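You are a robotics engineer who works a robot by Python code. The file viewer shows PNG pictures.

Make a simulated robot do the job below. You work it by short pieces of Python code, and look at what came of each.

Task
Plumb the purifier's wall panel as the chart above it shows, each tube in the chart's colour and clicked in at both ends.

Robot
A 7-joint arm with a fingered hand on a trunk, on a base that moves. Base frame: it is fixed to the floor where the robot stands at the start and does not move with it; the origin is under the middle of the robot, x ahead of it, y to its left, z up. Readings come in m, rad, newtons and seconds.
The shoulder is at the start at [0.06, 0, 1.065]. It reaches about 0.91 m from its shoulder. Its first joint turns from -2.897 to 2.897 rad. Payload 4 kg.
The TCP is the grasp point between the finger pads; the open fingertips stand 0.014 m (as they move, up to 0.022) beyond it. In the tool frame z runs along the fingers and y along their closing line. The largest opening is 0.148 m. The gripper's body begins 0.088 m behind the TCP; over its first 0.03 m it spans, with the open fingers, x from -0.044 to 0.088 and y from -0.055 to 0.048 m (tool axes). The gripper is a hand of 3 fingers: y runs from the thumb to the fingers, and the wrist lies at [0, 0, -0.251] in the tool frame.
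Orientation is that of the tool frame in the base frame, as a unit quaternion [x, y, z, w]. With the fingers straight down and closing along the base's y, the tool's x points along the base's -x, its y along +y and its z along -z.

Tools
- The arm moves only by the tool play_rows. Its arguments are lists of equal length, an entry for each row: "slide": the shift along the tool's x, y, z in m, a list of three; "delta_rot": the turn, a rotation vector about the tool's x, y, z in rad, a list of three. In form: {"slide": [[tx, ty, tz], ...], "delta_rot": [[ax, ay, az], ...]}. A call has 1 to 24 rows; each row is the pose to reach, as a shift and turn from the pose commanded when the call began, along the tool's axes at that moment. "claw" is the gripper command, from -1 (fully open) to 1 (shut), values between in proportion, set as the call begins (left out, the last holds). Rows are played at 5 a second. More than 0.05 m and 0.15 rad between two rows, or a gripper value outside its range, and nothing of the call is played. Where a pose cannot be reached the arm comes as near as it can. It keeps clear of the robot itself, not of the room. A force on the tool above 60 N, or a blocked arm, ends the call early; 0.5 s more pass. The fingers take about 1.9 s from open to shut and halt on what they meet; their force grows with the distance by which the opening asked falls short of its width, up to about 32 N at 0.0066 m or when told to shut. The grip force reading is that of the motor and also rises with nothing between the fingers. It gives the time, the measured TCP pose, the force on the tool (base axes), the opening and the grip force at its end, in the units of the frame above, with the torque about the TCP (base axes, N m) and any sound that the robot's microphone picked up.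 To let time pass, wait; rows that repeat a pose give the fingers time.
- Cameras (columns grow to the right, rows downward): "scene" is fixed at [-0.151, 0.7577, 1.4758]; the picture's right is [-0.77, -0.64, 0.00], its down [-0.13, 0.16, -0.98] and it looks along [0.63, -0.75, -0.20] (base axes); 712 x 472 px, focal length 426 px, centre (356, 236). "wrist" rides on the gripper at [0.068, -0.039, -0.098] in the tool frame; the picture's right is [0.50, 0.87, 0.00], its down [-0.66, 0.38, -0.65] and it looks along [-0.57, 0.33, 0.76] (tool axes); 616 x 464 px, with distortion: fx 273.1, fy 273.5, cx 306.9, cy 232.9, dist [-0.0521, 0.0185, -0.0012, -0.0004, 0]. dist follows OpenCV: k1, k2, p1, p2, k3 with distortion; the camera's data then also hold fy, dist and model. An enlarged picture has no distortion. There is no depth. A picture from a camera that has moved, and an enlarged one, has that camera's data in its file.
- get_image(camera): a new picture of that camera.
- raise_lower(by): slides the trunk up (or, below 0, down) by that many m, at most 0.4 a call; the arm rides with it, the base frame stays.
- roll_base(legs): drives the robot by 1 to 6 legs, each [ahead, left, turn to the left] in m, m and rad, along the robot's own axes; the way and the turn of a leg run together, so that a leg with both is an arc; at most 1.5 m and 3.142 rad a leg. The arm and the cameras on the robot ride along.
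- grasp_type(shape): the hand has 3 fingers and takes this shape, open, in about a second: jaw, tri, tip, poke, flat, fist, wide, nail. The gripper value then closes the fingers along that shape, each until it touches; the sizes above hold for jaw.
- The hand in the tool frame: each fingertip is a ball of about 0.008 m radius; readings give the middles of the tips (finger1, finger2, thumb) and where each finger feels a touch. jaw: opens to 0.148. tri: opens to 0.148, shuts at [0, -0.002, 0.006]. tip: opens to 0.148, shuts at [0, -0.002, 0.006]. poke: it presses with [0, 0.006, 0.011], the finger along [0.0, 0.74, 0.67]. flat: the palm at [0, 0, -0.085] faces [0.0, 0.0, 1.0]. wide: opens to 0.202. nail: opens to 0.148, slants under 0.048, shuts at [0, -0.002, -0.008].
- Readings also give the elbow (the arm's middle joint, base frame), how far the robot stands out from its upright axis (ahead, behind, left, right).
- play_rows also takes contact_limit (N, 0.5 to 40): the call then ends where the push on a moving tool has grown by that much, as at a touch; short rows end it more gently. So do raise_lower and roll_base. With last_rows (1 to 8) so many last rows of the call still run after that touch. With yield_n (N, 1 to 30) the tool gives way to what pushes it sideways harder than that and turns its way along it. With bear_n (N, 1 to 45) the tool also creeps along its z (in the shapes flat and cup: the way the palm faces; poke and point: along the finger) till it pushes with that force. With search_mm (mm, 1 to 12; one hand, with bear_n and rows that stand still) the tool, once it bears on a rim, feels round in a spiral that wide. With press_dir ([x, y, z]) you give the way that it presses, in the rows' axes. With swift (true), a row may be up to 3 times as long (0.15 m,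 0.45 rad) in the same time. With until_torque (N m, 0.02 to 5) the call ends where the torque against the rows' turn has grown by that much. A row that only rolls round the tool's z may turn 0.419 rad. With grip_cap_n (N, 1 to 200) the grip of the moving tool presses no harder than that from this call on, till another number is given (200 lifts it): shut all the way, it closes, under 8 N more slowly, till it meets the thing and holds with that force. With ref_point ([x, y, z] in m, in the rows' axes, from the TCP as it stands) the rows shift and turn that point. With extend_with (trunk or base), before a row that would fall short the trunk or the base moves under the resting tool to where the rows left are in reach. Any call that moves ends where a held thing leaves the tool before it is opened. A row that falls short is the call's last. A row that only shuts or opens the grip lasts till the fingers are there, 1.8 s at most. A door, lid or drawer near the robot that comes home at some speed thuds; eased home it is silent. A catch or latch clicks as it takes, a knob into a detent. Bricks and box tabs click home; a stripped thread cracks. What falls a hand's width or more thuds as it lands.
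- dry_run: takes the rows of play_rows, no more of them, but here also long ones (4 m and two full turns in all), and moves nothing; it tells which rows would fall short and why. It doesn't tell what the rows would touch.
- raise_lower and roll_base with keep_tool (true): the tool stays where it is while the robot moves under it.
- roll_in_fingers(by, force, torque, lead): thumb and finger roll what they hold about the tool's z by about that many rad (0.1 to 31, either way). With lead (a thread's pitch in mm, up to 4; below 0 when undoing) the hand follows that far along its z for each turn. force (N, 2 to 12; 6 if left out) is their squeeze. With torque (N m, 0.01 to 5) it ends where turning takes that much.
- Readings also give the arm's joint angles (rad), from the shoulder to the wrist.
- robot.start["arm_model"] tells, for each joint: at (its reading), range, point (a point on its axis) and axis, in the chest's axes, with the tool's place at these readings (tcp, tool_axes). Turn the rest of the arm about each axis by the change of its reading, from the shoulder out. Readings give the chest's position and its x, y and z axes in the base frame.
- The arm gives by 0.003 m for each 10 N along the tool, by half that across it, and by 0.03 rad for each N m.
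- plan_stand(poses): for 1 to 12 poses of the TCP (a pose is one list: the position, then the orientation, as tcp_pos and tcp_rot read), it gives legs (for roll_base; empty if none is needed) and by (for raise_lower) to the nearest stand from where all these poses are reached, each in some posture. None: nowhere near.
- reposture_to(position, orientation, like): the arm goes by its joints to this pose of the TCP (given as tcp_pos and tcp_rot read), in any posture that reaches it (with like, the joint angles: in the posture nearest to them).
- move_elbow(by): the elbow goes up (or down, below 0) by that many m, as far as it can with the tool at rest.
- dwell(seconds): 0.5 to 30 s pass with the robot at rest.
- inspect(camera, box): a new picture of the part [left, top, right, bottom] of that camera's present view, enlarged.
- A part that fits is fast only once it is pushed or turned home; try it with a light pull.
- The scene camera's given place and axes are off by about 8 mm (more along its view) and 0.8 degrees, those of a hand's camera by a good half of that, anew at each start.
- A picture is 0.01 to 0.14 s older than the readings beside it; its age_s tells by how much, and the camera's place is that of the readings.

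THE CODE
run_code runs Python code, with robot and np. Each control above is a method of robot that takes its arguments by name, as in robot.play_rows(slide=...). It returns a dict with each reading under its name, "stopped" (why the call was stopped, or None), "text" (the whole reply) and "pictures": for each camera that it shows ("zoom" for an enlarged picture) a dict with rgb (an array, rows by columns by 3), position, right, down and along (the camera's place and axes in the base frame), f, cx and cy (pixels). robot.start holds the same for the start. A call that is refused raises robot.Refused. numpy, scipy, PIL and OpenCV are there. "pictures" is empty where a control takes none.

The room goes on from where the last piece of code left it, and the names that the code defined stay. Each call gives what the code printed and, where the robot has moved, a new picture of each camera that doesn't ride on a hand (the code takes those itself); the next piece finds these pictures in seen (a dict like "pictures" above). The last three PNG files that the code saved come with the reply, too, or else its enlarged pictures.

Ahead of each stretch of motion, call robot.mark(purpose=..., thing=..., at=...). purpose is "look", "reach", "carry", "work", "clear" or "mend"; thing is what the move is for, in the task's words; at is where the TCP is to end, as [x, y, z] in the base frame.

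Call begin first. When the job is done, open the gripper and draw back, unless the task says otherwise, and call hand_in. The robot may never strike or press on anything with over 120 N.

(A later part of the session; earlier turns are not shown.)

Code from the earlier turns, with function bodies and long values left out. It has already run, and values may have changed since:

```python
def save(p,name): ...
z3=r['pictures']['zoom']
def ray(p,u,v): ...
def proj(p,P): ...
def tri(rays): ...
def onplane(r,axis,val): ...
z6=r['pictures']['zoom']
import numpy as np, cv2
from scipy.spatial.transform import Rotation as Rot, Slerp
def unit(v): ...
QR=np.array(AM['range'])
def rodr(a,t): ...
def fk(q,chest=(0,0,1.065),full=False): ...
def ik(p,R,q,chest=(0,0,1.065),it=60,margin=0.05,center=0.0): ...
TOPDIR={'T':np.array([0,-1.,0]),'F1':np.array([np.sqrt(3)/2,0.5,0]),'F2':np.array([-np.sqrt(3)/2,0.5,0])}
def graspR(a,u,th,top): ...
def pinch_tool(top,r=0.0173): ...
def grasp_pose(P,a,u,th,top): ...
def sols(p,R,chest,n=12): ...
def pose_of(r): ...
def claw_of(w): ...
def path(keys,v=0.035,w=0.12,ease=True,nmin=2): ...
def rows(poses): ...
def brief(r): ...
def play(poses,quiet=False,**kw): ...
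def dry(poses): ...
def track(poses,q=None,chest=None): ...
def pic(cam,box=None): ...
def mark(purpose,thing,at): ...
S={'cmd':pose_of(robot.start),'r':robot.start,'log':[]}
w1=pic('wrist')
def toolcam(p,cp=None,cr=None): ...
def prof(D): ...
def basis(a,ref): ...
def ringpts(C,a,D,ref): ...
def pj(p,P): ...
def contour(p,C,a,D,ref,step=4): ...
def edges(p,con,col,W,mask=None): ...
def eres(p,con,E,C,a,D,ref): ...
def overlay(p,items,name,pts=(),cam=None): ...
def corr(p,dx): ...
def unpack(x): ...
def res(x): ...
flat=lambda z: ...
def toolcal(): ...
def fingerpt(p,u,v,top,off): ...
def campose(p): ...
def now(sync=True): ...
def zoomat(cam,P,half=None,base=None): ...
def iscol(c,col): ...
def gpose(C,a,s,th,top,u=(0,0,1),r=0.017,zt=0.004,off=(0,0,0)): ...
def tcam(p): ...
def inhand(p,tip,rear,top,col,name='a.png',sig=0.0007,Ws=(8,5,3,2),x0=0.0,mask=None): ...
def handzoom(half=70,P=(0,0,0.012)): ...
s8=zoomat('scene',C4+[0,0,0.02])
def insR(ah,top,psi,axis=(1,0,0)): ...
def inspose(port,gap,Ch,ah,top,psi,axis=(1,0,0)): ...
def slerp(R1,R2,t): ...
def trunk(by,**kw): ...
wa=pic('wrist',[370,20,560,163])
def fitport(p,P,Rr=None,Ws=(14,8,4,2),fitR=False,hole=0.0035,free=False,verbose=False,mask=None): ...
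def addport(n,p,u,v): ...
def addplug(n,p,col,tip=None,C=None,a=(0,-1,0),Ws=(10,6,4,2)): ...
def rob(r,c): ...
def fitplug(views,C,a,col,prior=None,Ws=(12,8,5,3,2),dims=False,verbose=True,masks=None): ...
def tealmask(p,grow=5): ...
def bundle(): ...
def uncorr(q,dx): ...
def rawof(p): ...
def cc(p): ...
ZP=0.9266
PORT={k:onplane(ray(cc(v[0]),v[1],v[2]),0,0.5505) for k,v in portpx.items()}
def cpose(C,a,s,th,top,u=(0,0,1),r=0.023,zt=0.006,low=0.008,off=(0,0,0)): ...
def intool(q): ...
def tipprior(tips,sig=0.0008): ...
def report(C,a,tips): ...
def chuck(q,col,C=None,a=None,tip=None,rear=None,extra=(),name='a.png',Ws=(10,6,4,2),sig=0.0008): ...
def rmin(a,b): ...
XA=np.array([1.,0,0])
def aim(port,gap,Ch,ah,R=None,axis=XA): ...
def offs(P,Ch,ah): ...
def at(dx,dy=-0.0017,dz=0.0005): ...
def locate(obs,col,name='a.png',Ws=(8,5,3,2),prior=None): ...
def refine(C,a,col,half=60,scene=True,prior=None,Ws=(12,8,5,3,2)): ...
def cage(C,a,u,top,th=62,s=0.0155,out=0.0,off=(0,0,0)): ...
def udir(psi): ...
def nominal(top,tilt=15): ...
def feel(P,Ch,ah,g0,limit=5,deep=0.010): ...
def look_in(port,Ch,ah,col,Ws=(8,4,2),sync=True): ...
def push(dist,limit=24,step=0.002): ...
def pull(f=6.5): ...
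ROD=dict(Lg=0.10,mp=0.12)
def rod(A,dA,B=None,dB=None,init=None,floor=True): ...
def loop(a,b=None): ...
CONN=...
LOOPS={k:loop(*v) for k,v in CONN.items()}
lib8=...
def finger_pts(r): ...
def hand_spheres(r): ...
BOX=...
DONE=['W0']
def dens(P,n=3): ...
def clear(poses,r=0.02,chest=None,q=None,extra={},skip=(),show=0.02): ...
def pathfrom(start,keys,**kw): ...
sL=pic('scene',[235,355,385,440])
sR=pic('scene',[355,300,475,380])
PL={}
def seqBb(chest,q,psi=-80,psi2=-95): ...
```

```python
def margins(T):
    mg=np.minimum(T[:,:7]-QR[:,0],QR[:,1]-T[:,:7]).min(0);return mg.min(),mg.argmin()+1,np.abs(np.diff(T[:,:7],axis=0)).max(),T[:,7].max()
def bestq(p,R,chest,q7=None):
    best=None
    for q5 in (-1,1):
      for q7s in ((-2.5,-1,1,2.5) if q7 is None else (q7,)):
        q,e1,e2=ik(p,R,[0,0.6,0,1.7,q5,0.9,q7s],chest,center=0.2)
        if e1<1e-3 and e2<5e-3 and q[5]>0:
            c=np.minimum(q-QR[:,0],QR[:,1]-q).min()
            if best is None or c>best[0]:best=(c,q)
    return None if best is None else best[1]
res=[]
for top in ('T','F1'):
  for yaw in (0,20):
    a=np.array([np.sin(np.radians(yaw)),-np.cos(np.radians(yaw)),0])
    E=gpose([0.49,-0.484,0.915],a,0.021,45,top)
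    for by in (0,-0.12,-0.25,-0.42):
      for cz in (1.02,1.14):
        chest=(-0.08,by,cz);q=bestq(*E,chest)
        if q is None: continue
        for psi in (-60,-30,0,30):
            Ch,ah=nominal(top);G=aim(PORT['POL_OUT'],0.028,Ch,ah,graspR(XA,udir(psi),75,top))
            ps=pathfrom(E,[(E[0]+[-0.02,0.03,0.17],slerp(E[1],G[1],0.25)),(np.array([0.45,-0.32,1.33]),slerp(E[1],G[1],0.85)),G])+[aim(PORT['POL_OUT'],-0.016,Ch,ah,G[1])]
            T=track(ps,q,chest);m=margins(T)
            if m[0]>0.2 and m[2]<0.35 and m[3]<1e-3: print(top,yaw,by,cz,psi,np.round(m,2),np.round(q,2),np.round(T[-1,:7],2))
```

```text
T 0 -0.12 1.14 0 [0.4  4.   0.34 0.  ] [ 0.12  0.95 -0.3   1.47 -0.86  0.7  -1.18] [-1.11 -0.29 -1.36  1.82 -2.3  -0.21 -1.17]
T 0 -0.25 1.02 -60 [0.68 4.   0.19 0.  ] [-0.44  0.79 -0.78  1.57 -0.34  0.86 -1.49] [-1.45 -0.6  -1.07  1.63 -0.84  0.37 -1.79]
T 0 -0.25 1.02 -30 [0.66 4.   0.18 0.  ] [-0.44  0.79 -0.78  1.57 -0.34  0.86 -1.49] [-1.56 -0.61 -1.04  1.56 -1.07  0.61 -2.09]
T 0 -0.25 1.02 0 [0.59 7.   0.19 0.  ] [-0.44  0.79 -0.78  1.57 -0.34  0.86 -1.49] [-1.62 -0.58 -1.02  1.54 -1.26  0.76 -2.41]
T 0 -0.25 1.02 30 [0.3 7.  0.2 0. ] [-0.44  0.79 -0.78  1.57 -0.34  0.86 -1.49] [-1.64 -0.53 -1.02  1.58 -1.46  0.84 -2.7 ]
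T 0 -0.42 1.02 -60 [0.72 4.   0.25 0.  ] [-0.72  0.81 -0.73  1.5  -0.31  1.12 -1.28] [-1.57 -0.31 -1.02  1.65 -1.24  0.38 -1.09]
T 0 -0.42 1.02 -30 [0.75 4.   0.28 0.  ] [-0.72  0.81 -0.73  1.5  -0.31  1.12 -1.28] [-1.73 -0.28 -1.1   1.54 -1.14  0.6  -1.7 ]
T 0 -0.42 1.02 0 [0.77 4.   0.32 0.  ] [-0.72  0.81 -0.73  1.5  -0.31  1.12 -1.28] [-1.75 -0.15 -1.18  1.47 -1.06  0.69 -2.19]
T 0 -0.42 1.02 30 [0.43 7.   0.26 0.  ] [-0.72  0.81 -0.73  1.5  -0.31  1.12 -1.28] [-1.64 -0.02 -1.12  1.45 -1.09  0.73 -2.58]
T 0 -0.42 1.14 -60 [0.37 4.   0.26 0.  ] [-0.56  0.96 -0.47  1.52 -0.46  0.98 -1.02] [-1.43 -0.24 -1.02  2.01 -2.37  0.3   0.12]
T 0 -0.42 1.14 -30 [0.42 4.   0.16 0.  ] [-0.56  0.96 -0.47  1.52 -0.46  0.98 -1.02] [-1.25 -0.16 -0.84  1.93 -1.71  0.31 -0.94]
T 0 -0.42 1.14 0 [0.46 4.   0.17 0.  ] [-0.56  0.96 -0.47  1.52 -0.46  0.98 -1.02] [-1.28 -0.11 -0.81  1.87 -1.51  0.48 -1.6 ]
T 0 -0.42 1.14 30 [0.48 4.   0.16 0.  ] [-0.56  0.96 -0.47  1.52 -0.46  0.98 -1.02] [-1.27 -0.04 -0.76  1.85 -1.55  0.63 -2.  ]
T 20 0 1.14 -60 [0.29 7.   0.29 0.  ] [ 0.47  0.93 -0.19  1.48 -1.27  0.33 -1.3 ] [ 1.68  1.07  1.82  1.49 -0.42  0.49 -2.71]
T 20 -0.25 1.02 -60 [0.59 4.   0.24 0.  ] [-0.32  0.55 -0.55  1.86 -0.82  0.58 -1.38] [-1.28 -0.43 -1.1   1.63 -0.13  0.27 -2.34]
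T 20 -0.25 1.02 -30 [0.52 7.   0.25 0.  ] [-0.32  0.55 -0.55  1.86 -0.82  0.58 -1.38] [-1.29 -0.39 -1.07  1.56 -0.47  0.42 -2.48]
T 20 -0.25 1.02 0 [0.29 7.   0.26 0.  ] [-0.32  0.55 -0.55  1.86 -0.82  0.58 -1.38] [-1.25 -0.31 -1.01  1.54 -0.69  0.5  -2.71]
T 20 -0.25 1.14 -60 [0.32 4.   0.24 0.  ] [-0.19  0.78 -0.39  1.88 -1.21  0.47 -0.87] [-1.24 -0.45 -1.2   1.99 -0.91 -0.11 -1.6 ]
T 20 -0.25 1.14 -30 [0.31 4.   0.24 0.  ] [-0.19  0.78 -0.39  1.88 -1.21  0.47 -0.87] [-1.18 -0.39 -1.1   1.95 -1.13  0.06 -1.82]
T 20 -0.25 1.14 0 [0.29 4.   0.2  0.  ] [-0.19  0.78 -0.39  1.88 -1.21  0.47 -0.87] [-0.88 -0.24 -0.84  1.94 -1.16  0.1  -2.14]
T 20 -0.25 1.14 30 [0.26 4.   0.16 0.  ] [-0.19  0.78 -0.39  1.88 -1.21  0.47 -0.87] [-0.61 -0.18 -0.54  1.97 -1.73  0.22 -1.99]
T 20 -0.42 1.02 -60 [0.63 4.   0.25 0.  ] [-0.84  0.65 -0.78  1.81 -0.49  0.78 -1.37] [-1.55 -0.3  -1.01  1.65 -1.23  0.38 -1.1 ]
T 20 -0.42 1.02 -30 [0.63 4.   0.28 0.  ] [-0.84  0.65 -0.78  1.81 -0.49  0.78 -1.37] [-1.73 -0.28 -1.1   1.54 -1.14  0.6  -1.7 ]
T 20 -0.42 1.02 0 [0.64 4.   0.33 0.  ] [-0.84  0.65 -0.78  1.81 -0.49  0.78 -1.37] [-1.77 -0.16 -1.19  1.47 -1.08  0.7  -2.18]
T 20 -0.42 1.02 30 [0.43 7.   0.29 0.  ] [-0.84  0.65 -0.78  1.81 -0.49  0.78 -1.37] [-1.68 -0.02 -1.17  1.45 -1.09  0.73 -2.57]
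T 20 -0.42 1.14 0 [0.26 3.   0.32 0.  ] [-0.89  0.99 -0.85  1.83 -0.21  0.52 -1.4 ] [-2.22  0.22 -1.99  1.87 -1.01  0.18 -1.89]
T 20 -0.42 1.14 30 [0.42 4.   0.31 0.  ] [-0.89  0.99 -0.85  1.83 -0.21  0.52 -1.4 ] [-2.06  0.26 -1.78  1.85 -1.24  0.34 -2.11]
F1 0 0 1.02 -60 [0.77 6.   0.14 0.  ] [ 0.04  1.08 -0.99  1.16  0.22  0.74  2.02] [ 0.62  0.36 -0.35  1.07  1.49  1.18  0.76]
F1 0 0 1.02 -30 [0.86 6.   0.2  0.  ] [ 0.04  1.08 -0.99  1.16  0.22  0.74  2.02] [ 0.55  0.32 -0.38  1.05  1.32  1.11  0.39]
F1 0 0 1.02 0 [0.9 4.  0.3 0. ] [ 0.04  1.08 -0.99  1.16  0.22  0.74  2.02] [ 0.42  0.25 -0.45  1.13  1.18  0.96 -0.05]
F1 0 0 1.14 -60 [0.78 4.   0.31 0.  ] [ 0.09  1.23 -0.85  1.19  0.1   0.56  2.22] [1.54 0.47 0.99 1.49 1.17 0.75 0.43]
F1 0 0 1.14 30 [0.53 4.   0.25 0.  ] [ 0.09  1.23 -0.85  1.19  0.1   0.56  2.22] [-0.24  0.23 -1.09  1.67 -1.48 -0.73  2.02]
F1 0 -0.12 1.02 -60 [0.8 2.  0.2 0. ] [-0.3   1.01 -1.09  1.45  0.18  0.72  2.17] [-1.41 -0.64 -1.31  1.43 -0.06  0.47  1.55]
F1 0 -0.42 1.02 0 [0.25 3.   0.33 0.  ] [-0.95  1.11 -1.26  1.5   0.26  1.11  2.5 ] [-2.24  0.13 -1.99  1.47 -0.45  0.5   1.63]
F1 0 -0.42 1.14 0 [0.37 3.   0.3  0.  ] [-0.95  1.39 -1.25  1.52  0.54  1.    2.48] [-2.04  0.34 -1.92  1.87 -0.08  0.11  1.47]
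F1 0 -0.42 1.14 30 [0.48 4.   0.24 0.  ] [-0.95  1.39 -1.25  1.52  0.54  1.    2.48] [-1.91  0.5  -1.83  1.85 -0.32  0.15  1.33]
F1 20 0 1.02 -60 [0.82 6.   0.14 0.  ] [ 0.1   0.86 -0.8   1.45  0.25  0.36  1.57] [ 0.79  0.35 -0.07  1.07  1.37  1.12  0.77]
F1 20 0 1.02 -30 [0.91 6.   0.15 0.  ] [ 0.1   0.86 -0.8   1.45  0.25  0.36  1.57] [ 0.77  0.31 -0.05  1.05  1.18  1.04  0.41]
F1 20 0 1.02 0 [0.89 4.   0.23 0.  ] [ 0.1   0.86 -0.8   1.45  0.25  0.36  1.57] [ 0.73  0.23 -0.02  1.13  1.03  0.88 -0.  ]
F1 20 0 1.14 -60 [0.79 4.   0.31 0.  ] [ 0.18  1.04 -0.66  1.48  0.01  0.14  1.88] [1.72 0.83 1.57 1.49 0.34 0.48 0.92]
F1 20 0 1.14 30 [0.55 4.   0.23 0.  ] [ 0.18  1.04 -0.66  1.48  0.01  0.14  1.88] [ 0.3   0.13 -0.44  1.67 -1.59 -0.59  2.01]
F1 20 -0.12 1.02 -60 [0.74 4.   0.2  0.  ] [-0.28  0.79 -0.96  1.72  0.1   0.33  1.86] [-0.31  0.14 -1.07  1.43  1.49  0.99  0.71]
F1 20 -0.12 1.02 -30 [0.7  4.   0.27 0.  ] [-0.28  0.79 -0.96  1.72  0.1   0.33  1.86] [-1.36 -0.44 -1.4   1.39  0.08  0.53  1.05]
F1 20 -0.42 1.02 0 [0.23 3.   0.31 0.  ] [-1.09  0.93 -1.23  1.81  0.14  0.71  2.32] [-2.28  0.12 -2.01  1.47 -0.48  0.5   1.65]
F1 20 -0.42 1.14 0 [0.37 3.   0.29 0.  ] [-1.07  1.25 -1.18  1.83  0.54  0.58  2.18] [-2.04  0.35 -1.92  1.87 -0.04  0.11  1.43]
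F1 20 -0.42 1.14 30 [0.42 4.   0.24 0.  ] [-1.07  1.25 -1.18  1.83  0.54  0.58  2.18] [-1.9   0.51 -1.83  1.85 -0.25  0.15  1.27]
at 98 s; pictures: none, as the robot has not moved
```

```python
def release(u,w=0.045,out=0.035,back=0.025):
    p,R=S['cmd'];u=np.array(u,float)
    ps=[(p+XA*0.001,R),(p,R),(p-XA*0.003,R)]+[(p-XA*(0.003+back*k)+u*out*k,R) for k in (0.15,0.45,0.8,1)]
    mark('clear','let go of the plug and draw back',ps[-1][0])
    return play(ps,claw=claw_of(w),grip_cap_n=200)
def base(ahead,left,**kw):
    r=robot.roll_base(legs=[[ahead,left,0]],**kw);S['r']=r;S['log'].append(r);S['cmd']=pose_of(r);brief(r);print('   base',r['robot x, y, heading'],'chest',r['chest position']);return r
def clearq(q0,q1,chest=None,r=0.02,n=14,**kw):
    chest=S['r']['chest position'] if chest is None else chest;qs=np.linspace(q0,q1,n)
    global track
    old=track;track=lambda poses,q=None,chest=None:np.c_[qs,np.zeros((n,2))]
    try: ps=[fk(q,chest) for q in qs];clear(ps,r=r,chest=chest,**kw)
    finally: track=old
    return np.array([p for p,_ in ps])
def repost(pose,like):
    r=robot.reposture_to(position=[float(x) for x in pose[0]],orientation=[float(x) for x in Rot.from_matrix(pose[1]).as_quat()],like=[float(x) for x in like])
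    S['r']=r;S['log'].append(r);S['cmd']=pose;brief(r);return r
r=release(udir(-70),w=0.036,out=0.04)
mark('reach','blue tube (POLISHER OUT to TANK IN), first end',PL['T6R'][0]+[0,0.02,0.01])
r=base(-0.085,-0.25)
r=trunk(-0.13)
w24=now();save(w24,'a.png')
```

```text
t 99.8 stop None | p [ 0.501  -0.2172  1.3901] dcmd mm [3.3 2.7 1.2] deg [-0.26 -0.08 -0.03] | F [-0.5, -0.1, 0.6] M [0.03, -0.01, 0.01] | w 0.0365 gf 0.1 | q [-1.009, -1.007, -1.079, 1.969, -0.387, 0.321, -2.45]
    {"joints allow a turn about the tool's z of": [6.283, -1.222]}
t 102.3 stop None | p [ 0.4146 -0.4644  1.3879] dcmd mm [0. 0. 0.] deg [0. 0. 0.] | F [-0.3, -0.3, -0.1] M [-0.02, 0.01, 0.01] | w 0.0365 gf 0.0 | q [-1.009, -1.007, -1.079, 1.97, -0.389, 0.319, -2.45]
   base [-0.0831, -0.2489, 0.003] chest [-0.086, -0.246, 1.1499]
t 104.5 stop None | p [ 0.4149 -0.4637  1.2584] dcmd mm [0.3 0.7 0.5] deg [ 0.08 -0.01 -0.08] | F [-0.4, -0.4, -0.9] M [-0.02, 0.01, -0.01] | w 0.0365 gf 0.0 | q [-1.007, -1.007, -1.077, 1.97, -0.391, 0.321, -2.449]
cam-pose [ 0.415  -0.4629  1.261 ] vs cmd mm [0.4 1.5 3.1] deg [0.21 0.01 0.02] vs read [0.1 0.8 2.6] tips [[0.0219, 0.0131, 0.0062], [-0.0229, 0.0136, 0.006], [-0.0002, -0.0246, 0.006]]
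at 104 s; pictures: scene, a.png
```

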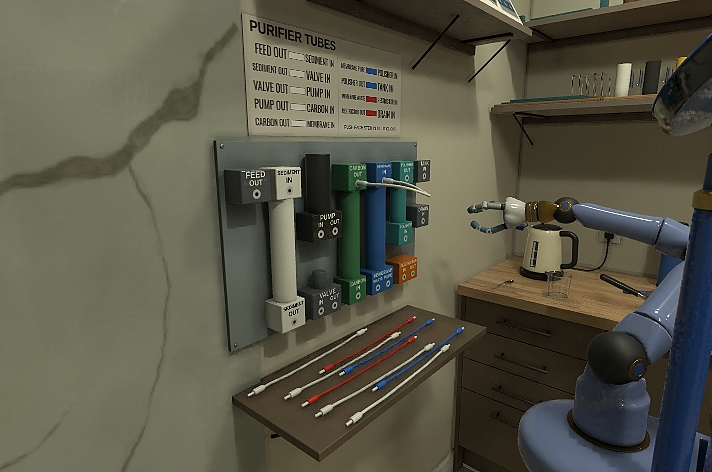

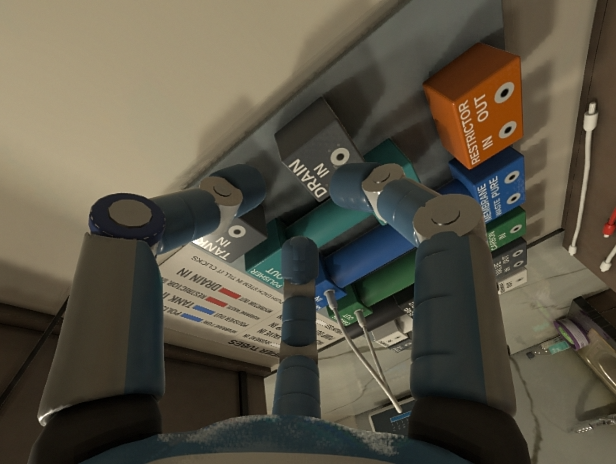

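```python
for k in ('DRAIN_IN','RES_OUT','RES_IN','MEM_PURE','TANK_IN'):
    q=zoomat('wrist',PORT[k],52);P,Rs,n=fitport(q,PORT[k],Rr=0.00945,hole=0.00365,Ws=(20,10,4,2));print(k,np.round((P-PORT[k])*1e3,1),n)
chest=S['r']['chest position'];qn=np.array(S['r']['joint angles'])
C,a=PL['T6R'];A=gpose(C,a,0.021,45,'T',off=(0,0,0.04))
st=S['cmd']
ps=path([(np.array([0.43,-0.42,1.10]),slerp(st[1],A[1],0.6)),(A[0]+[-0.02,-0.01,0.04],A[1]),A]);q=clear(ps)
B=gpose(C,a,0.021,45,'T',off=(0,0,0.002));E=(B[0]+[0,-0.132,-0.012],B[1])
def rest(q):
    q=clear(pathfrom(A,[B])+pathfrom(B,[(E[0]+[0,0,0.014],B[1])])+[E],q=q)
    for psi in (-60,-30,0):
        Ch,ah=nominal('T');G=aim(PORT['POL_OUT'],0.028,Ch,ah,graspR(XA,udir(psi),75,'T'))
        clear(pathfrom(E,[(E[0]+[-0.02,0.03,0.17],slerp(E[1],G[1],0.25)),(np.array([0.45,-0.32,1.33]),slerp(E[1],G[1],0.85)),G])+[aim(PORT['POL_OUT'],-0.016,Ch,ah,G[1])],q=q)
rest(q)
A2=(A[0]+[-0.01,0,0.04],A[1])
qa,_,_=ik(*A2,[-0.8,0.75,-0.9,1.5,-0.3,1.1,-1.5],chest);print(qa)
print(clearq(qn,qa));rest(clear([A],q=qa))
```

```text
DRAIN_IN [-0.   0.3  0.6] [72, 72]
RES_OUT [0.  0.4 2. ] [72, 72]
RES_IN [ 0.  -0.   2.1] [72, 72]
MEM_PURE [ 0.  -0.8  2.3] [72, 72]
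TANK_IN [-0.  -0.5 -0.8] [72, 57]
  n 16 q end [-0.17  0.6   0.    1.48 -0.81  1.32 -1.1 ] err 0.0000 lim 0.46@j4 |q6|min 0.25 dq 0.23 | blocks 16@15 wrist
  n 9 q end [ 0.03  0.65 -0.08  1.56 -0.89  1.04 -1.17] err 0.0000 lim 0.72@j6 |q6|min 1.04 dq 0.05 | shelf -3@8 F2, blocks 16@0 wrist
  n 18 q end [-1.11 -0.28 -1.12  1.61  0.61  0.33 -2.95] err 0.0000 lim 0.05@j7 |q6|min 0.32 dq 0.30 | shelf 10@0 F1, blocks 1@17 T
  n 17 q end [-1.08 -0.23 -1.06  1.54  0.14  0.39 -2.95] err 0.0000 lim 0.05@j7 |q6|min 0.39 dq 0.32 | shelf 11@0 F2, blocks 1@16 T
  n 18 q end [-1.08 -0.22 -0.98  1.52 -0.37  0.44 -2.95] err 0.0000 lim 0.05@j7 |q6|min 0.44 dq 0.38 | shelf 10@0 F2, blocks 1@17 T
[-0.7608  0.6964 -0.9229  1.4733 -0.2687  1.1773 -1.5102]
  n 14 q end [-0.76  0.7  -0.92  1.47 -0.27  1.18 -1.51] err 0.0000 lim 0.46@j2 |q6|min 0.32 dq 0.13 | blocks 16@12 F2, W0 11@10 wrist
[[ 0.4153 -0.4638  1.2588]
 [ 0.4238 -0.4502  1.2556]
 [ 0.4324 -0.4365  1.2499]
 [ 0.441  -0.4229  1.2416]
 [ 0.4494 -0.4096  1.2306]
 [ 0.4574 -0.3968  1.2169]
 [ 0.4649 -0.3846  1.2005]
 [ 0.4717 -0.3733  1.1813]
 [ 0.4774 -0.3632  1.1594]
 [ 0.4817 -0.3543  1.1349]
 [ 0.4845 -0.347   1.108 ]
 [ 0.4853 -0.3413  1.0789]
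 [ 0.4839 -0.3374  1.048 ]
 [ 0.4799 -0.3353  1.0154]]
  n 1 q end [-0.73  0.77 -0.89  1.48 -0.24  1.11 -1.48] err 0.0000 lim 0.90@j6 |q6|min 1.11 dq 0.00 | blocks 16@0 wrist
  n 9 q end [-0.48  0.83 -0.87  1.56 -0.24  0.83 -1.59] err 0.0000 lim 0.93@j6 |q6|min 0.83 dq 0.06 | shelf -3@8 F2, blocks 16@0 wrist
  n 18 q end [-1.53 -0.66 -1.08  1.61 -0.97  0.42 -1.71] err 0.0000 lim 0.70@j4 |q6|min 0.42 dq 0.20 | shelf 10@0 F1, blocks 1@17 T
  n 17 q end [-1.66 -0.7  -1.02  1.54 -1.21  0.7  -2.05] err 0.0000 lim 0.67@j4 |q6|min 0.66 dq 0.27 | shelf 11@0 F2, blocks 1@16 T
  n 18 q end [-1.71 -0.65 -1.02  1.52 -1.36  0.84 -2.4 ] err 0.0000 lim 0.60@j7 |q6|min 0.67 dq 0.49 | shelf 10@0 F2, blocks 1@17 T
at 104 s; pictures: 187_zoom.png, 188_zoom.png, 189_zoom.png
```

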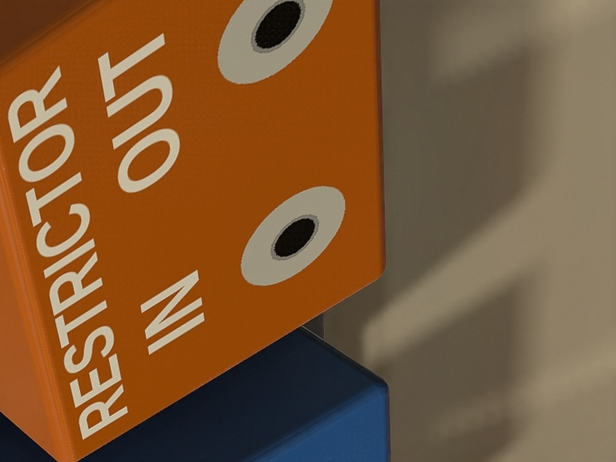

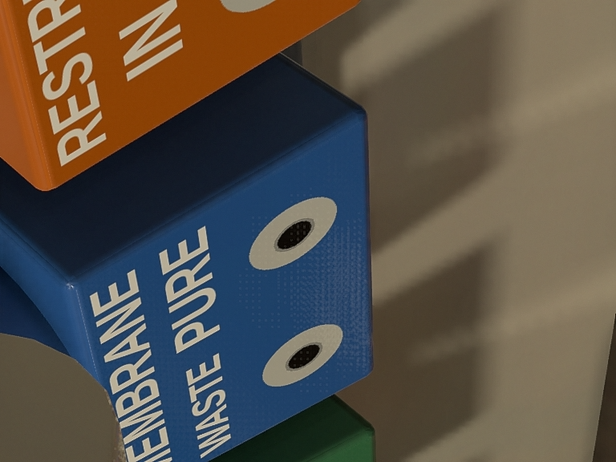

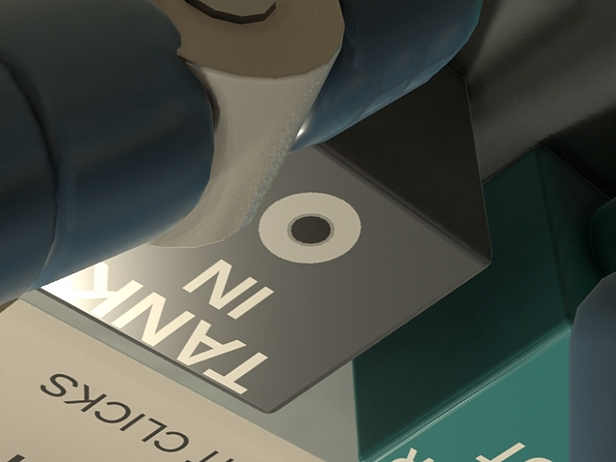

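```python
A2=(A[0]+[-0.03,-0.02,0.04],A[1])
qa,_,_=ik(*A2,[-0.8,0.75,-0.9,1.5,-0.3,1.1,-1.5],chest);clearq(qn,qa)
r=repost(A2,qa)
A=gpose(C,a,0.021,45,'T',r=0.02,zt=0.005,off=(0,0,0.02))
r=play(path([(A[0]+[0,0,0.02],A[1]),A],v=0.02),claw=claw_of(0.032))
w25=now();save(w25,'c.png')
flatp=lambda C,a:[(C[2]-ZP)/0.001,a[2]/0.01]
C,a=refine(C,a,'blue',scene=False,prior=flatp)
```

```text
n 14 q end [-0.79  0.64 -0.96  1.58 -0.3   1.12 -1.51] err 0.0000 lim 0.46@j2 |q6|min 0.32 dq 0.13 | 
t 107.5 stop None | p [ 0.4603 -0.3556  1.0159] dcmd mm [ 0.4 -0.3  0.5] deg [-0.18 -0.09  0.18] | F [1.2, -0.1, -0.2] M [0.01, 0.02, -0.01] | w 0.0365 gf 0.1 | q [-0.789, 0.635, -0.951, 1.583, -0.312, 1.114, -1.501]
t 109.0 stop None | p [ 0.4898 -0.3355  0.9587] dcmd mm [-0.1  0.2  1.5] deg [-0.18  0.18 -0.05] | F [-0.3, 0.5, -0.5] M [0.01, -0.04, -0.05] | w 0.0334 gf 0.0 | q [-0.721, 0.785, -0.864, 1.503, -0.25, 1.082, -1.445]
    {"joints allow a turn about the tool's z of": [5.236, -1.745]}
cam-pose [ 0.4915 -0.3342  0.9585] vs cmd mm [1.6 1.5 1.2] deg [-0.23 -0.05  0.11] vs read [ 1.7  1.3 -0.2] tips [[0.0197, 0.0128, 0.0063], [-0.0211, 0.0127, 0.006], [0.0007, -0.0245, 0.006]]
C [ 0.4915 -0.3525  0.9269] a [ 0.0025 -1.      0.0037] n [228] med res [0.12]
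at 109 s; pictures: scene, c.png, a.png
```

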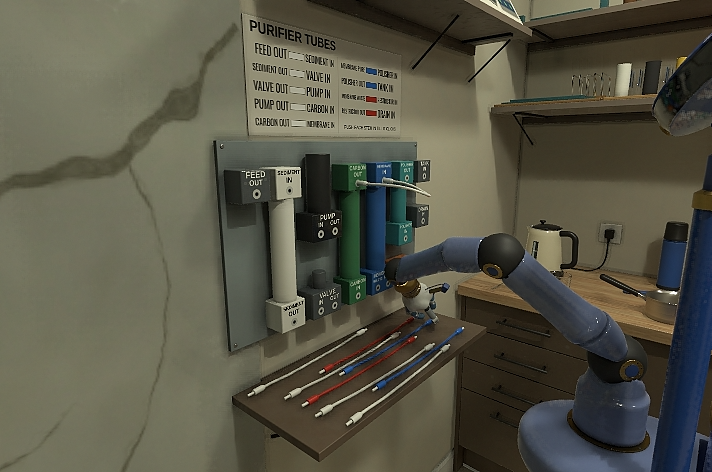

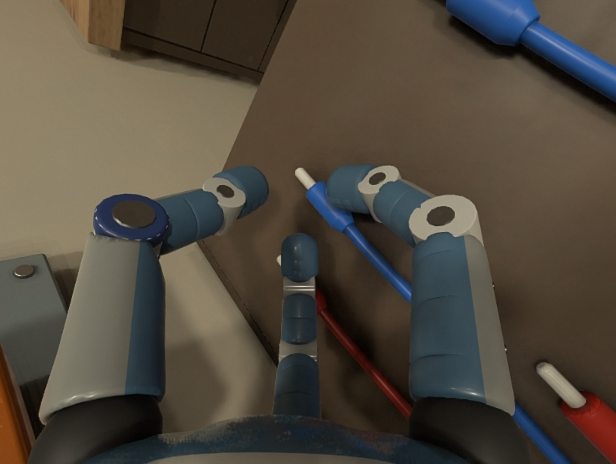

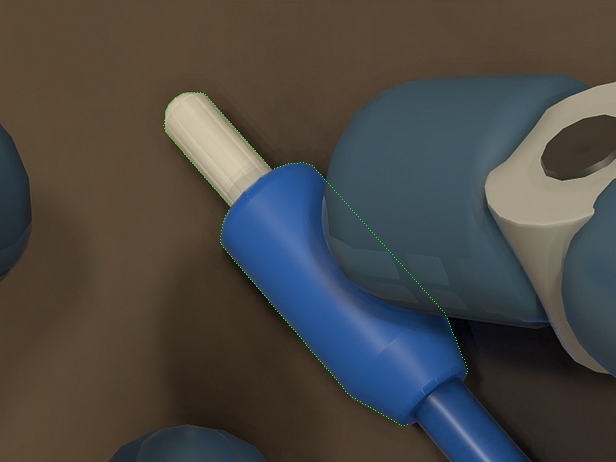

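```python
def tipsw():
    p,R=campose(S['w']);return p+np.array(S['r']['fingertips'])@R.T
def setdown(C,a,th,top,w=0.028,r0=0.021,s=0.020,u=(0,0,1),hs=(0.011,0.006,0.003,0.0015,0.0003,-0.0007,-0.0017,-0.0027,-0.0037)):
    C=np.array([C[0],C[1],C[2]]);a=unit([a[0],a[1],0])
    ps=[gpose(C,a,s,th,top,r=r0,zt=0.0055,off=(0,0,0.0022+h),u=u) for h in hs]
    return play(ps,contact_limit=3,**({'claw':claw_of(w)} if w else {}))
def pinch(th,top,a,w=0.014,cap=7):
    tips=np.array(S['r']['fingertips']);low=[i for i,k in enumerate(('F1','F2','T')) if k!=top];r_=np.linalg.norm(tips[low,:2],axis=1).mean()
    sink=(r_-0.0145)*0.5*np.sin(np.radians(th))+0.0012;p,R=S['cmd'];print('   r %.4f sink %.4f'%(r_,sink))
    return play([(p-[0,0,sink*k],R) for k in (0.35,0.7,1,1,1,1)],claw=claw_of(w),grip_cap_n=cap)
r=setdown(C,a,45,'T')
now();print(tipsw())
r=pinch(45,'T',a)
now(False);print(tipsw());q=handzoom();save(q,'a.png')
```

```text
t 111.0 stop stopped in row 7: the force on the tool changed by as much as was asked; the commanded pose now lies on the row's line, as far along as the tool got | p [ 0.4896 -0.3341  0.9409] dcmd mm [0. 0. 0.] deg [0. 0. 0.] | F [-1.0, -0.1, 2.5] M [0.01, 0.02, -0.03] | w 0.0267 gf 0.1 | q [-0.705, 0.817, -0.848, 1.504, -0.239, 1.065, -1.421]
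    {'touch': [[0.0159, 0.0143, 0.0148], [-0.0147, 0.0135, 0.0154], None], "joints allow a turn about the tool's z of": [5.236, -1.92], 'stopped in row 7': "the force on the tool changed by as much as was asked; the commanded pose now lies on the row's line, as far along as the tool got"}
cam-pose [ 0.4905 -0.3352  0.9422] vs cmd mm [ 0.9 -1.1  1.3] deg [ 0.09 -0.01 -0.13] vs read [ 0.9 -1.1  1.3] tips [[0.0182, 0.01, 0.0064], [-0.0183, 0.0104, 0.0056], [-0.0001, -0.022, 0.0068]]
[[ 0.4723 -0.3327  0.9306]
 [ 0.5088 -0.3318  0.9309]
 [ 0.4907 -0.3556  0.953 ]]
   r 0.0209 sink 0.0035
t 112.6 stop None | p [ 0.4904 -0.3374  0.9382] dcmd mm [-0.1 -2.2 -0.6] deg [-0.09  0.01  0.13] | F [0.4, -1.2, 3.5] M [-0.02, -0.06, 0.02] | w 0.014 gf 0.1 | q [-0.703, 0.82, -0.846, 1.508, -0.239, 1.058, -1.417]
    {'mean force': [0.01, -0.04, 1.33], 'touch': [[0.0086, 0.0092, 0.0121], [-0.0091, 0.0096, 0.0123], None], "joints allow a turn about the tool's z of": [5.236, -1.92]}
cam-pose [ 0.4902 -0.3367  0.9403] vs cmd mm [-0.3 -1.5  1.6] deg [-0.12 -0.03  0.17] vs read [-0.2  0.7  2.1] tips [[0.0132, 0.0068, 0.0062], [-0.0127, 0.0069, 0.0064], [0.0004, -0.0148, 0.0054]]
[[ 0.477  -0.3364  0.9311]
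 [ 0.5029 -0.3363  0.931 ]
 [ 0.4899 -0.351   0.947 ]]
at 113 s; pictures: scene, a.png
```

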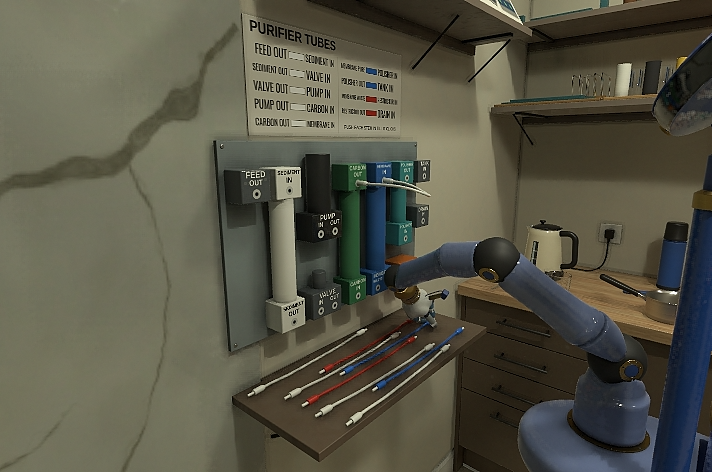

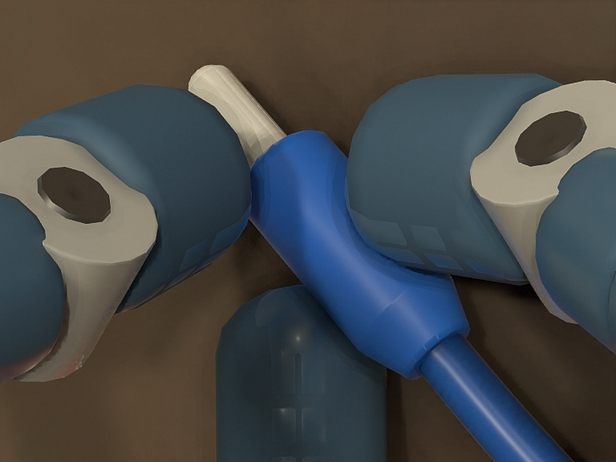

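```python
p,R=S['cmd']
r=play([(p-[0,0,d],R) for d in (0.0004,0.0007,0.0007,0.0007,0.0007)],claw=claw_of(0.010),grip_cap_n=5)
now(False);print(tipsw());q=handzoom();save(q,'a.png')
```

```text
t 113.9 stop None | p [ 0.4909 -0.3371  0.9364] dcmd mm [ 0.4 -1.9 -1.7] deg [-0.09  0.01  0.13] | F [0.2, 0.6, 0.8] M [-0.01, -0.02, -0.01] | w 0.0131 gf 4.9 | q [-0.703, 0.822, -0.845, 1.513, -0.239, 1.052, -1.415]
    {'mean force': [-0.07, 0.45, 0.09], 'touch': [[0.0061, 0.0038, 0.0044], [-0.0057, 0.0039, 0.0043], None], "joints allow a turn about the tool's z of": [5.236, -1.92]}
cam-pose [ 0.4902 -0.3377  0.9381] vs cmd mm [-0.4 -2.5 -0. ] deg [-0.03 -0.01 -0.01] vs read [-0.7 -0.6  1.7] tips [[0.0122, 0.0038, 0.0049], [-0.0117, 0.0045, 0.0047], [0.0005, -0.0103, 0.005]]
[[ 0.478  -0.3385  0.9319]
 [ 0.5019 -0.3378  0.9316]
 [ 0.4897 -0.3485  0.9418]]
at 114 s; pictures: scene, a.png
```

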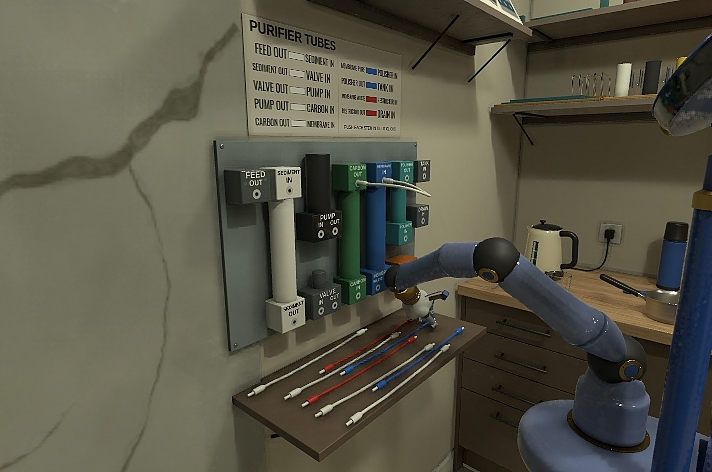

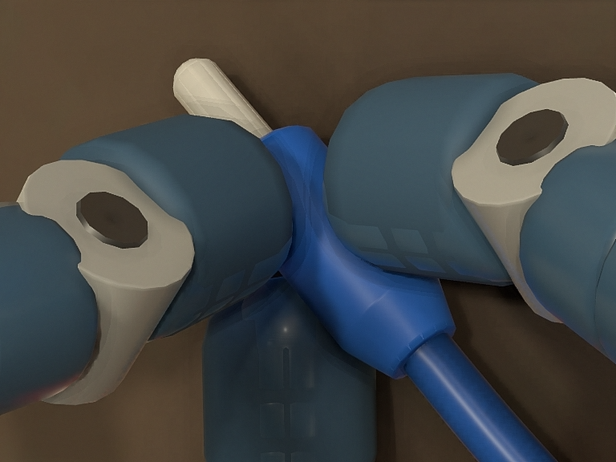

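```python
p,R=S['cmd']
d=np.array([-0.005,-0.138,0])
mark('carry','blue tube: draw its plug over the shelf end, where the fingers can pass under it',p+d)
r=play(path([(p+[0,-0.005,0.006],R),(p+d*0.85+[0,0,0.006],R),(p+d+[0,0,-0.003],R)],v=0.02))
print(r['fingertips'])
p,R=S['cmd']
mark('reach','blue tube, first end',p+[0,0,-0.008])
r=play([(p,R),(p+[0,0.001,-0.002],R),(p+[0,0.002,-0.004],R)],claw=claw_of(0.032),grip_cap_n=200)
w26=now();print(tipsw());save(w26,'c.png')
q=handzoom(75);save(q,'a.png');s=zoomat('scene',p);save(s,'b.png')
```

```text
t 116.0 stop None | p [ 0.4839 -0.4739  0.9327] dcmd mm [-1.6 -0.7 -2.4] deg [-0.09  0.12  0.08] | F [-0.1, -0.3, -0.7] M [-0.03, -0.01, -0.02] | w 0.0131 gf 4.9 | q [-0.456, 0.801, -0.85, 1.564, -0.272, 0.843, -1.576]
    {'touch': [[0.0058, 0.0043, 0.0056], [-0.0063, 0.0045, 0.0048], None], "joints allow a turn about the tool's z of": [5.411, -1.745]}
[[0.0122, 0.0038, 0.0049], [-0.0117, 0.0045, 0.0047], [0.0005, -0.0103, 0.005]]
t 117.5 stop None | p [ 0.4831 -0.4743  0.9284] dcmd mm [-2.4 -3.1 -2.7] deg [-0.09  0.01  0.13] | F [-0.6, 0.1, 0.3] M [0.0, -0.03, 0.0] | w 0.0317 gf 0.0 | q [-0.459, 0.806, -0.848, 1.571, -0.274, 0.834, -1.566]
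    {"joints allow a turn about the tool's z of": [5.411, -1.745]}
cam-pose [ 0.4826 -0.473   0.9293] vs cmd mm [-3.  -1.7 -1.8] deg [-0.03 -0.02  0.01] vs read [-0.5  1.3  0.9] tips [[0.0209, 0.0118, 0.0069], [-0.0206, 0.0118, 0.006], [0.0004, -0.0236, 0.0059]]
[[ 0.4617 -0.4696  0.916 ]
 [ 0.5032 -0.4688  0.9167]
 [ 0.4822 -0.4938  0.9418]]
at 118 s; pictures: scene, c.png, a.png, b.png
```

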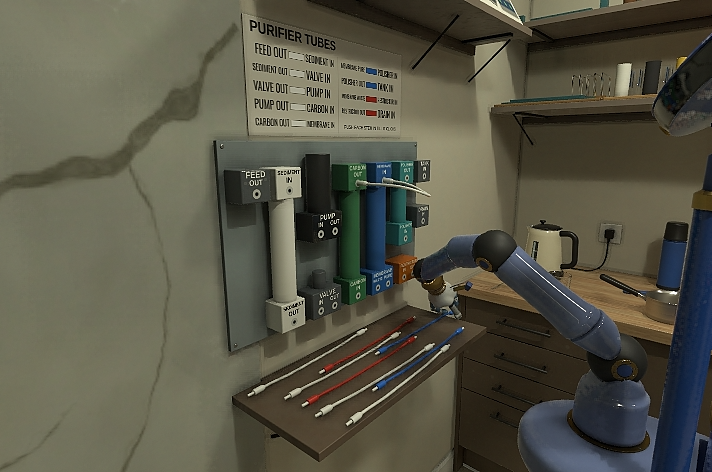

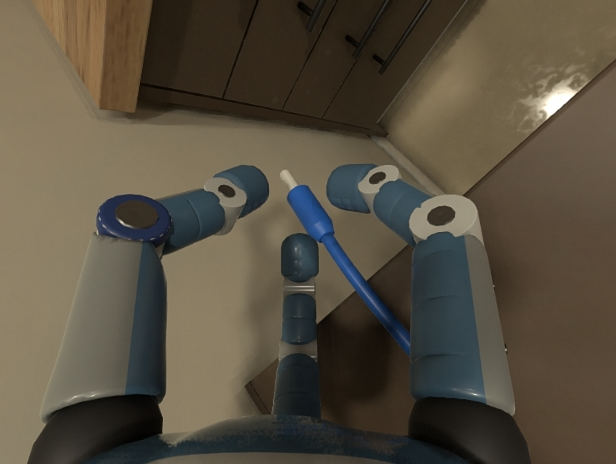

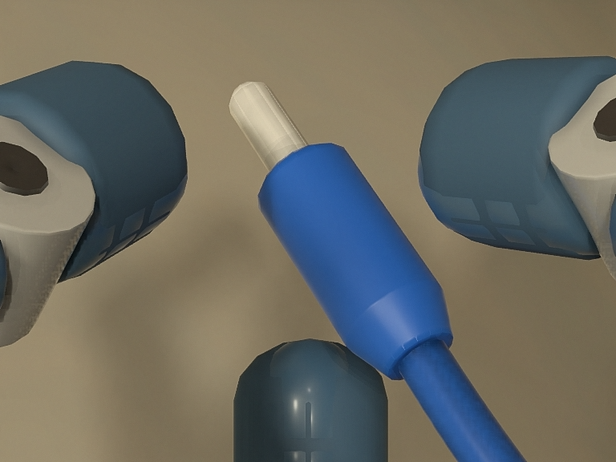

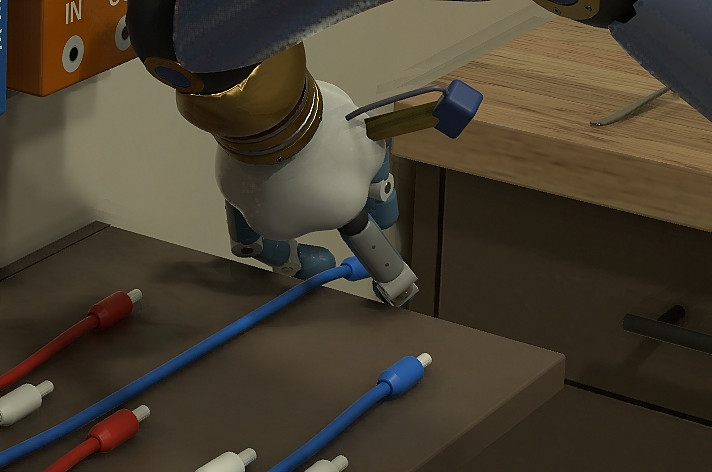

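```python
def fromplane(q,tip,rear,top):
    p,R=campose(S['w']);n=R@np.cross([0,0,1.],TOPDIR[top])
    def hit(uv):
        o,d=ray(q,*uv);return o+d*((p-o)@n)/(d@n)
    A,B=hit(tip),hit(rear);a=unit(A-B);print('len',np.linalg.norm(A-B));return (A+B)/2+a*0.007,a,(lambda C,a:[((C-p)@n)/0.003,(a@n)/0.1])
WTHR=150
C,a,pr=fromplane(q,(246,94),(424,355),'T')
C,a,_=fitplug([q],C,a,'blue',prior=pr,masks=[tealmask(q)]);overlay(q,[(C,a)],'a.png');overlay(s,[(C,a)],'b.png')
print('droop',np.degrees(np.arcsin(-a[2])))
g=cage(C,a,(0,0,1),'T',th=45+np.degrees(np.arcsin(-a[2])),s=0.016,out=-0.0005)
print(g[0]-S['cmd'][0]);clear([g],r=0.024);
```

```text
len 0.04673352533013196
C [ 0.4822 -0.4902  0.9141] a [-0.021  -0.9863 -0.1639] n [212] med res [0.25]
droop 9.4321193191614
[ 0.0001  0.0022 -0.0095]
  n 1 q end [-0.46  0.83 -0.84  1.56 -0.26  0.85 -1.54] err 0.0000 lim 1.00@j4 |q6|min 0.85 dq 0.00 | shelf -5@0 F1, blocks 16@0 wrist
at 118 s; pictures: a.png, b.png
```

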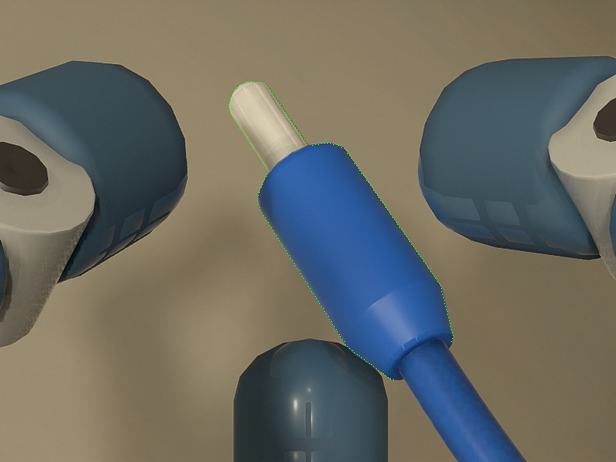

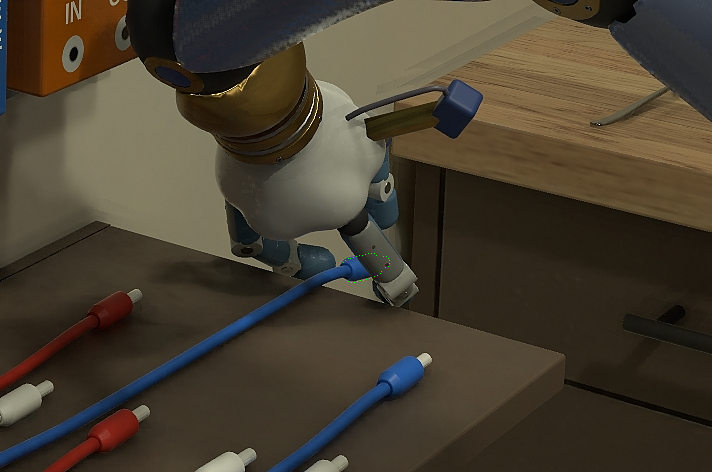

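```python
C=C+[0,0,0.0005]
g=cage(C,a,(0,0,1),'T',th=48,s=0.0155,out=0.0008);print(g[0]-S['cmd'][0]);clear([g],r=0.024)
r=play(path([g],v=0.004,w=0.04),contact_limit=3)
p,R=S['cmd']
r=play([(p,R)]*4,claw=1,grip_cap_n=12)
now(False);print(tipsw());q=handzoom();save(q,'a.png')
```

```text
[ 0.      0.0011 -0.0074]
  n 1 q end [-0.37  0.77 -0.78  1.53 -0.2   0.87 -1.64] err 0.0000 lim 1.03@j4 |q6|min 0.87 dq 0.00 | shelf -1@0 F1, blocks 17@0 wrist
t 118.6 stop None | p [ 0.4838 -0.4708  0.9218] dcmd mm [ 1.2  1.1 -0. ] deg [ 0.14  0.16 -0.05] | F [0.2, -0.4, 1.1] M [0.07, 0.06, 0.06] | w 0.0317 gf 0.0 | q [-0.365, 0.773, -0.77, 1.52, -0.195, 0.885, -1.641]
    {'touch': [[0.0398, 0.0315, -0.0217], None, None], "joints allow a turn about the tool's z of": [5.411, -1.745]}
t 120.4 stop None | p [ 0.4839 -0.4707  0.9216] dcmd mm [ 1.3  1.2 -0.2] deg [ 0.03  0.12 -0.16] | F [-0.1, 0.1, 0.4] M [-0.01, -0.03, 0.0] | w 0.0103 gf 11.9 | q [-0.367, 0.775, -0.771, 1.522, -0.195, 0.881, -1.639]
    {'mean force': [-0.24, -0.34, 0.3], 'touch': [[0.007, 0.0047, 0.0055], [-0.0063, 0.0046, 0.0046], [-0.0001, -0.0031, 0.0071]], "joints allow a turn about the tool's z of": [5.411, -1.745]}
cam-pose [ 0.4855 -0.4713  0.9226] vs cmd mm [2.9 0.6 0.8] deg [ 0.01  0.03 -0.19] vs read [ 1.6 -0.6  1. ] tips [[0.0116, 0.0036, 0.0054], [-0.0112, 0.005, 0.0048], [-0.0002, -0.008, 0.0046]]
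[[ 0.4739 -0.4715  0.9162]
 [ 0.4967 -0.4706  0.9157]
 [ 0.4854 -0.4804  0.924 ]]
at 121 s; pictures: scene, a.png
```

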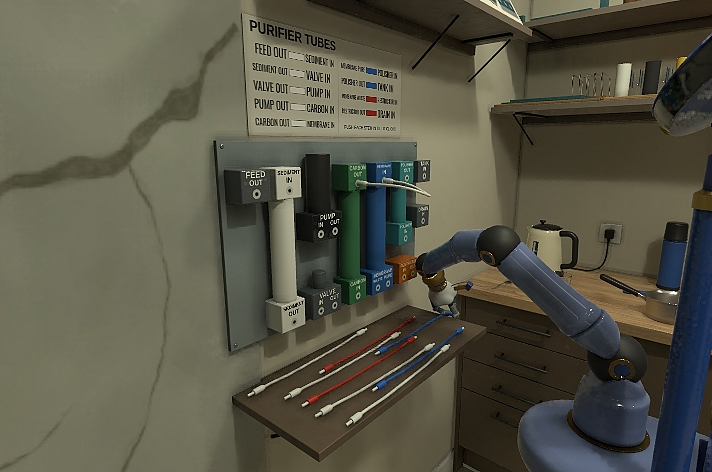

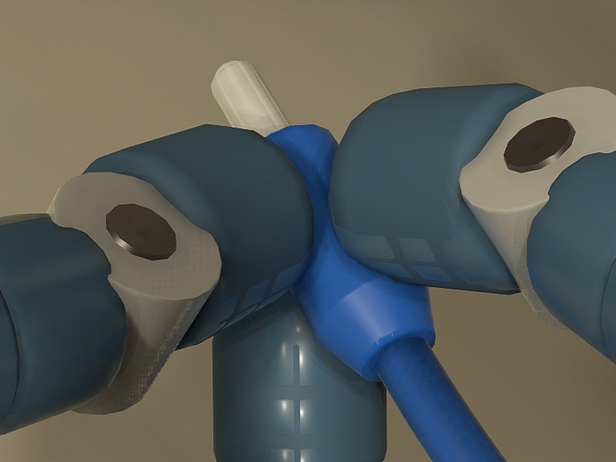

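```python
WTHR=150
Ch,ah=inhand(q,(232,78),(405,358),'T','blue',sig=0.001)
s=zoomat('scene',S['cmd'][0]);overlay(intool(s),[(Ch,ah)],'b.png');
```

```text
init len 0.04669166150689961
C [ 0.0001 -0.0037  0.0237] a [ 0.0143 -0.5309  0.8473] n [85] med res [0.45]
theta 57.9 yaw 0.8
   s 19.2 side 11.8 up 3.5 dist 12.3
   s 20.8 side -11.0 up 2.7 dist 11.3
   s 13.9 side -0.1 up 13.8 dist 13.8
at 125 s; pictures: a.png, b.png
```

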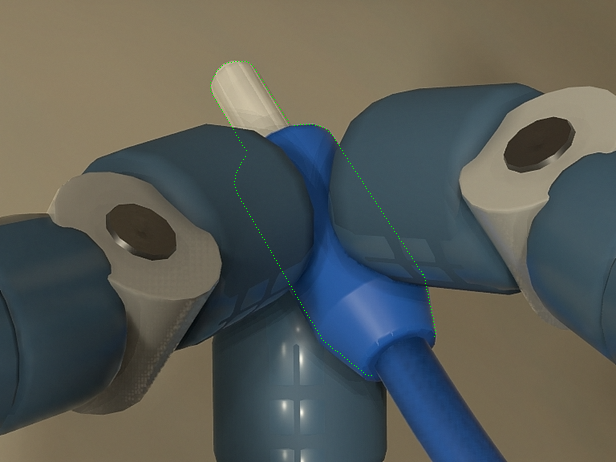

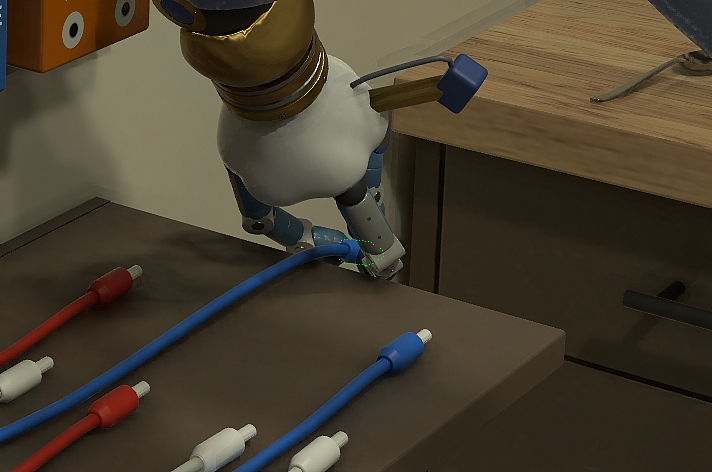

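```python
p,R=S['cmd']
mark('mend','blue tube, first end: more overhang for a deeper grip',p+[0,-0.024,-0.016])
R2=graspR([0,-1,0],[0,0,1],42,'T')
r=play(path([(p+[0,-0.015,0.0],R),(p+[0,-0.024,-0.012],R2)],v=0.01))
p,R=S['cmd']
r=play([(p,R),(p+[0,0.0,-0.002],R),(p+[0,0.0,-0.004],R)],claw=claw_of(0.034),grip_cap_n=200)
w27=now();print(tipsw())
q=handzoom(75);save(q,'a.png');s=zoomat('scene',p);save(s,'b.png')
```

```text
t 126.1 stop None | p [ 0.4842 -0.4949  0.9097] dcmd mm [ 1.6  1.  -0.1] deg [0.53 0.15 0.07] | F [-0.1, 0.4, 1.1] M [-0.02, -0.02, -0.03] | w 0.0102 gf 11.8 | q [-0.353, 0.81, -0.785, 1.548, -0.232, 0.799, -1.63]
    {'touch': [[0.0075, 0.0075, 0.0052], [-0.0064, 0.0059, 0.0061], [-0.0002, -0.0021, 0.0069]], "joints allow a turn about the tool's z of": [5.585, -1.745]}
t 128.1 stop None | p [ 0.4841 -0.4956  0.905 ] dcmd mm [ 1.5  0.3 -0.8] deg [0.53 0.15 0.07] | F [-0.2, -0.2, 0.0] M [0.0, -0.05, 0.01] | w 0.0338 gf 0.1 | q [-0.347, 0.819, -0.784, 1.55, -0.232, 0.791, -1.625]
    {"joints allow a turn about the tool's z of": [5.585, -1.745]}
cam-pose [ 0.4844 -0.4958  0.9057] vs cmd mm [ 1.8  0.  -0.1] deg [ 0.57  0.02 -0.03] vs read [ 0.3 -0.2  0.7] tips [[0.0206, 0.0122, 0.0058], [-0.0211, 0.012, 0.0063], [0.0002, -0.0251, 0.0067]]
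[[ 0.4638 -0.4905  0.8933]
 [ 0.5055 -0.491   0.893 ]
 [ 0.4842 -0.5191  0.9173]]
at 128 s; pictures: scene, a.png, b.png
```

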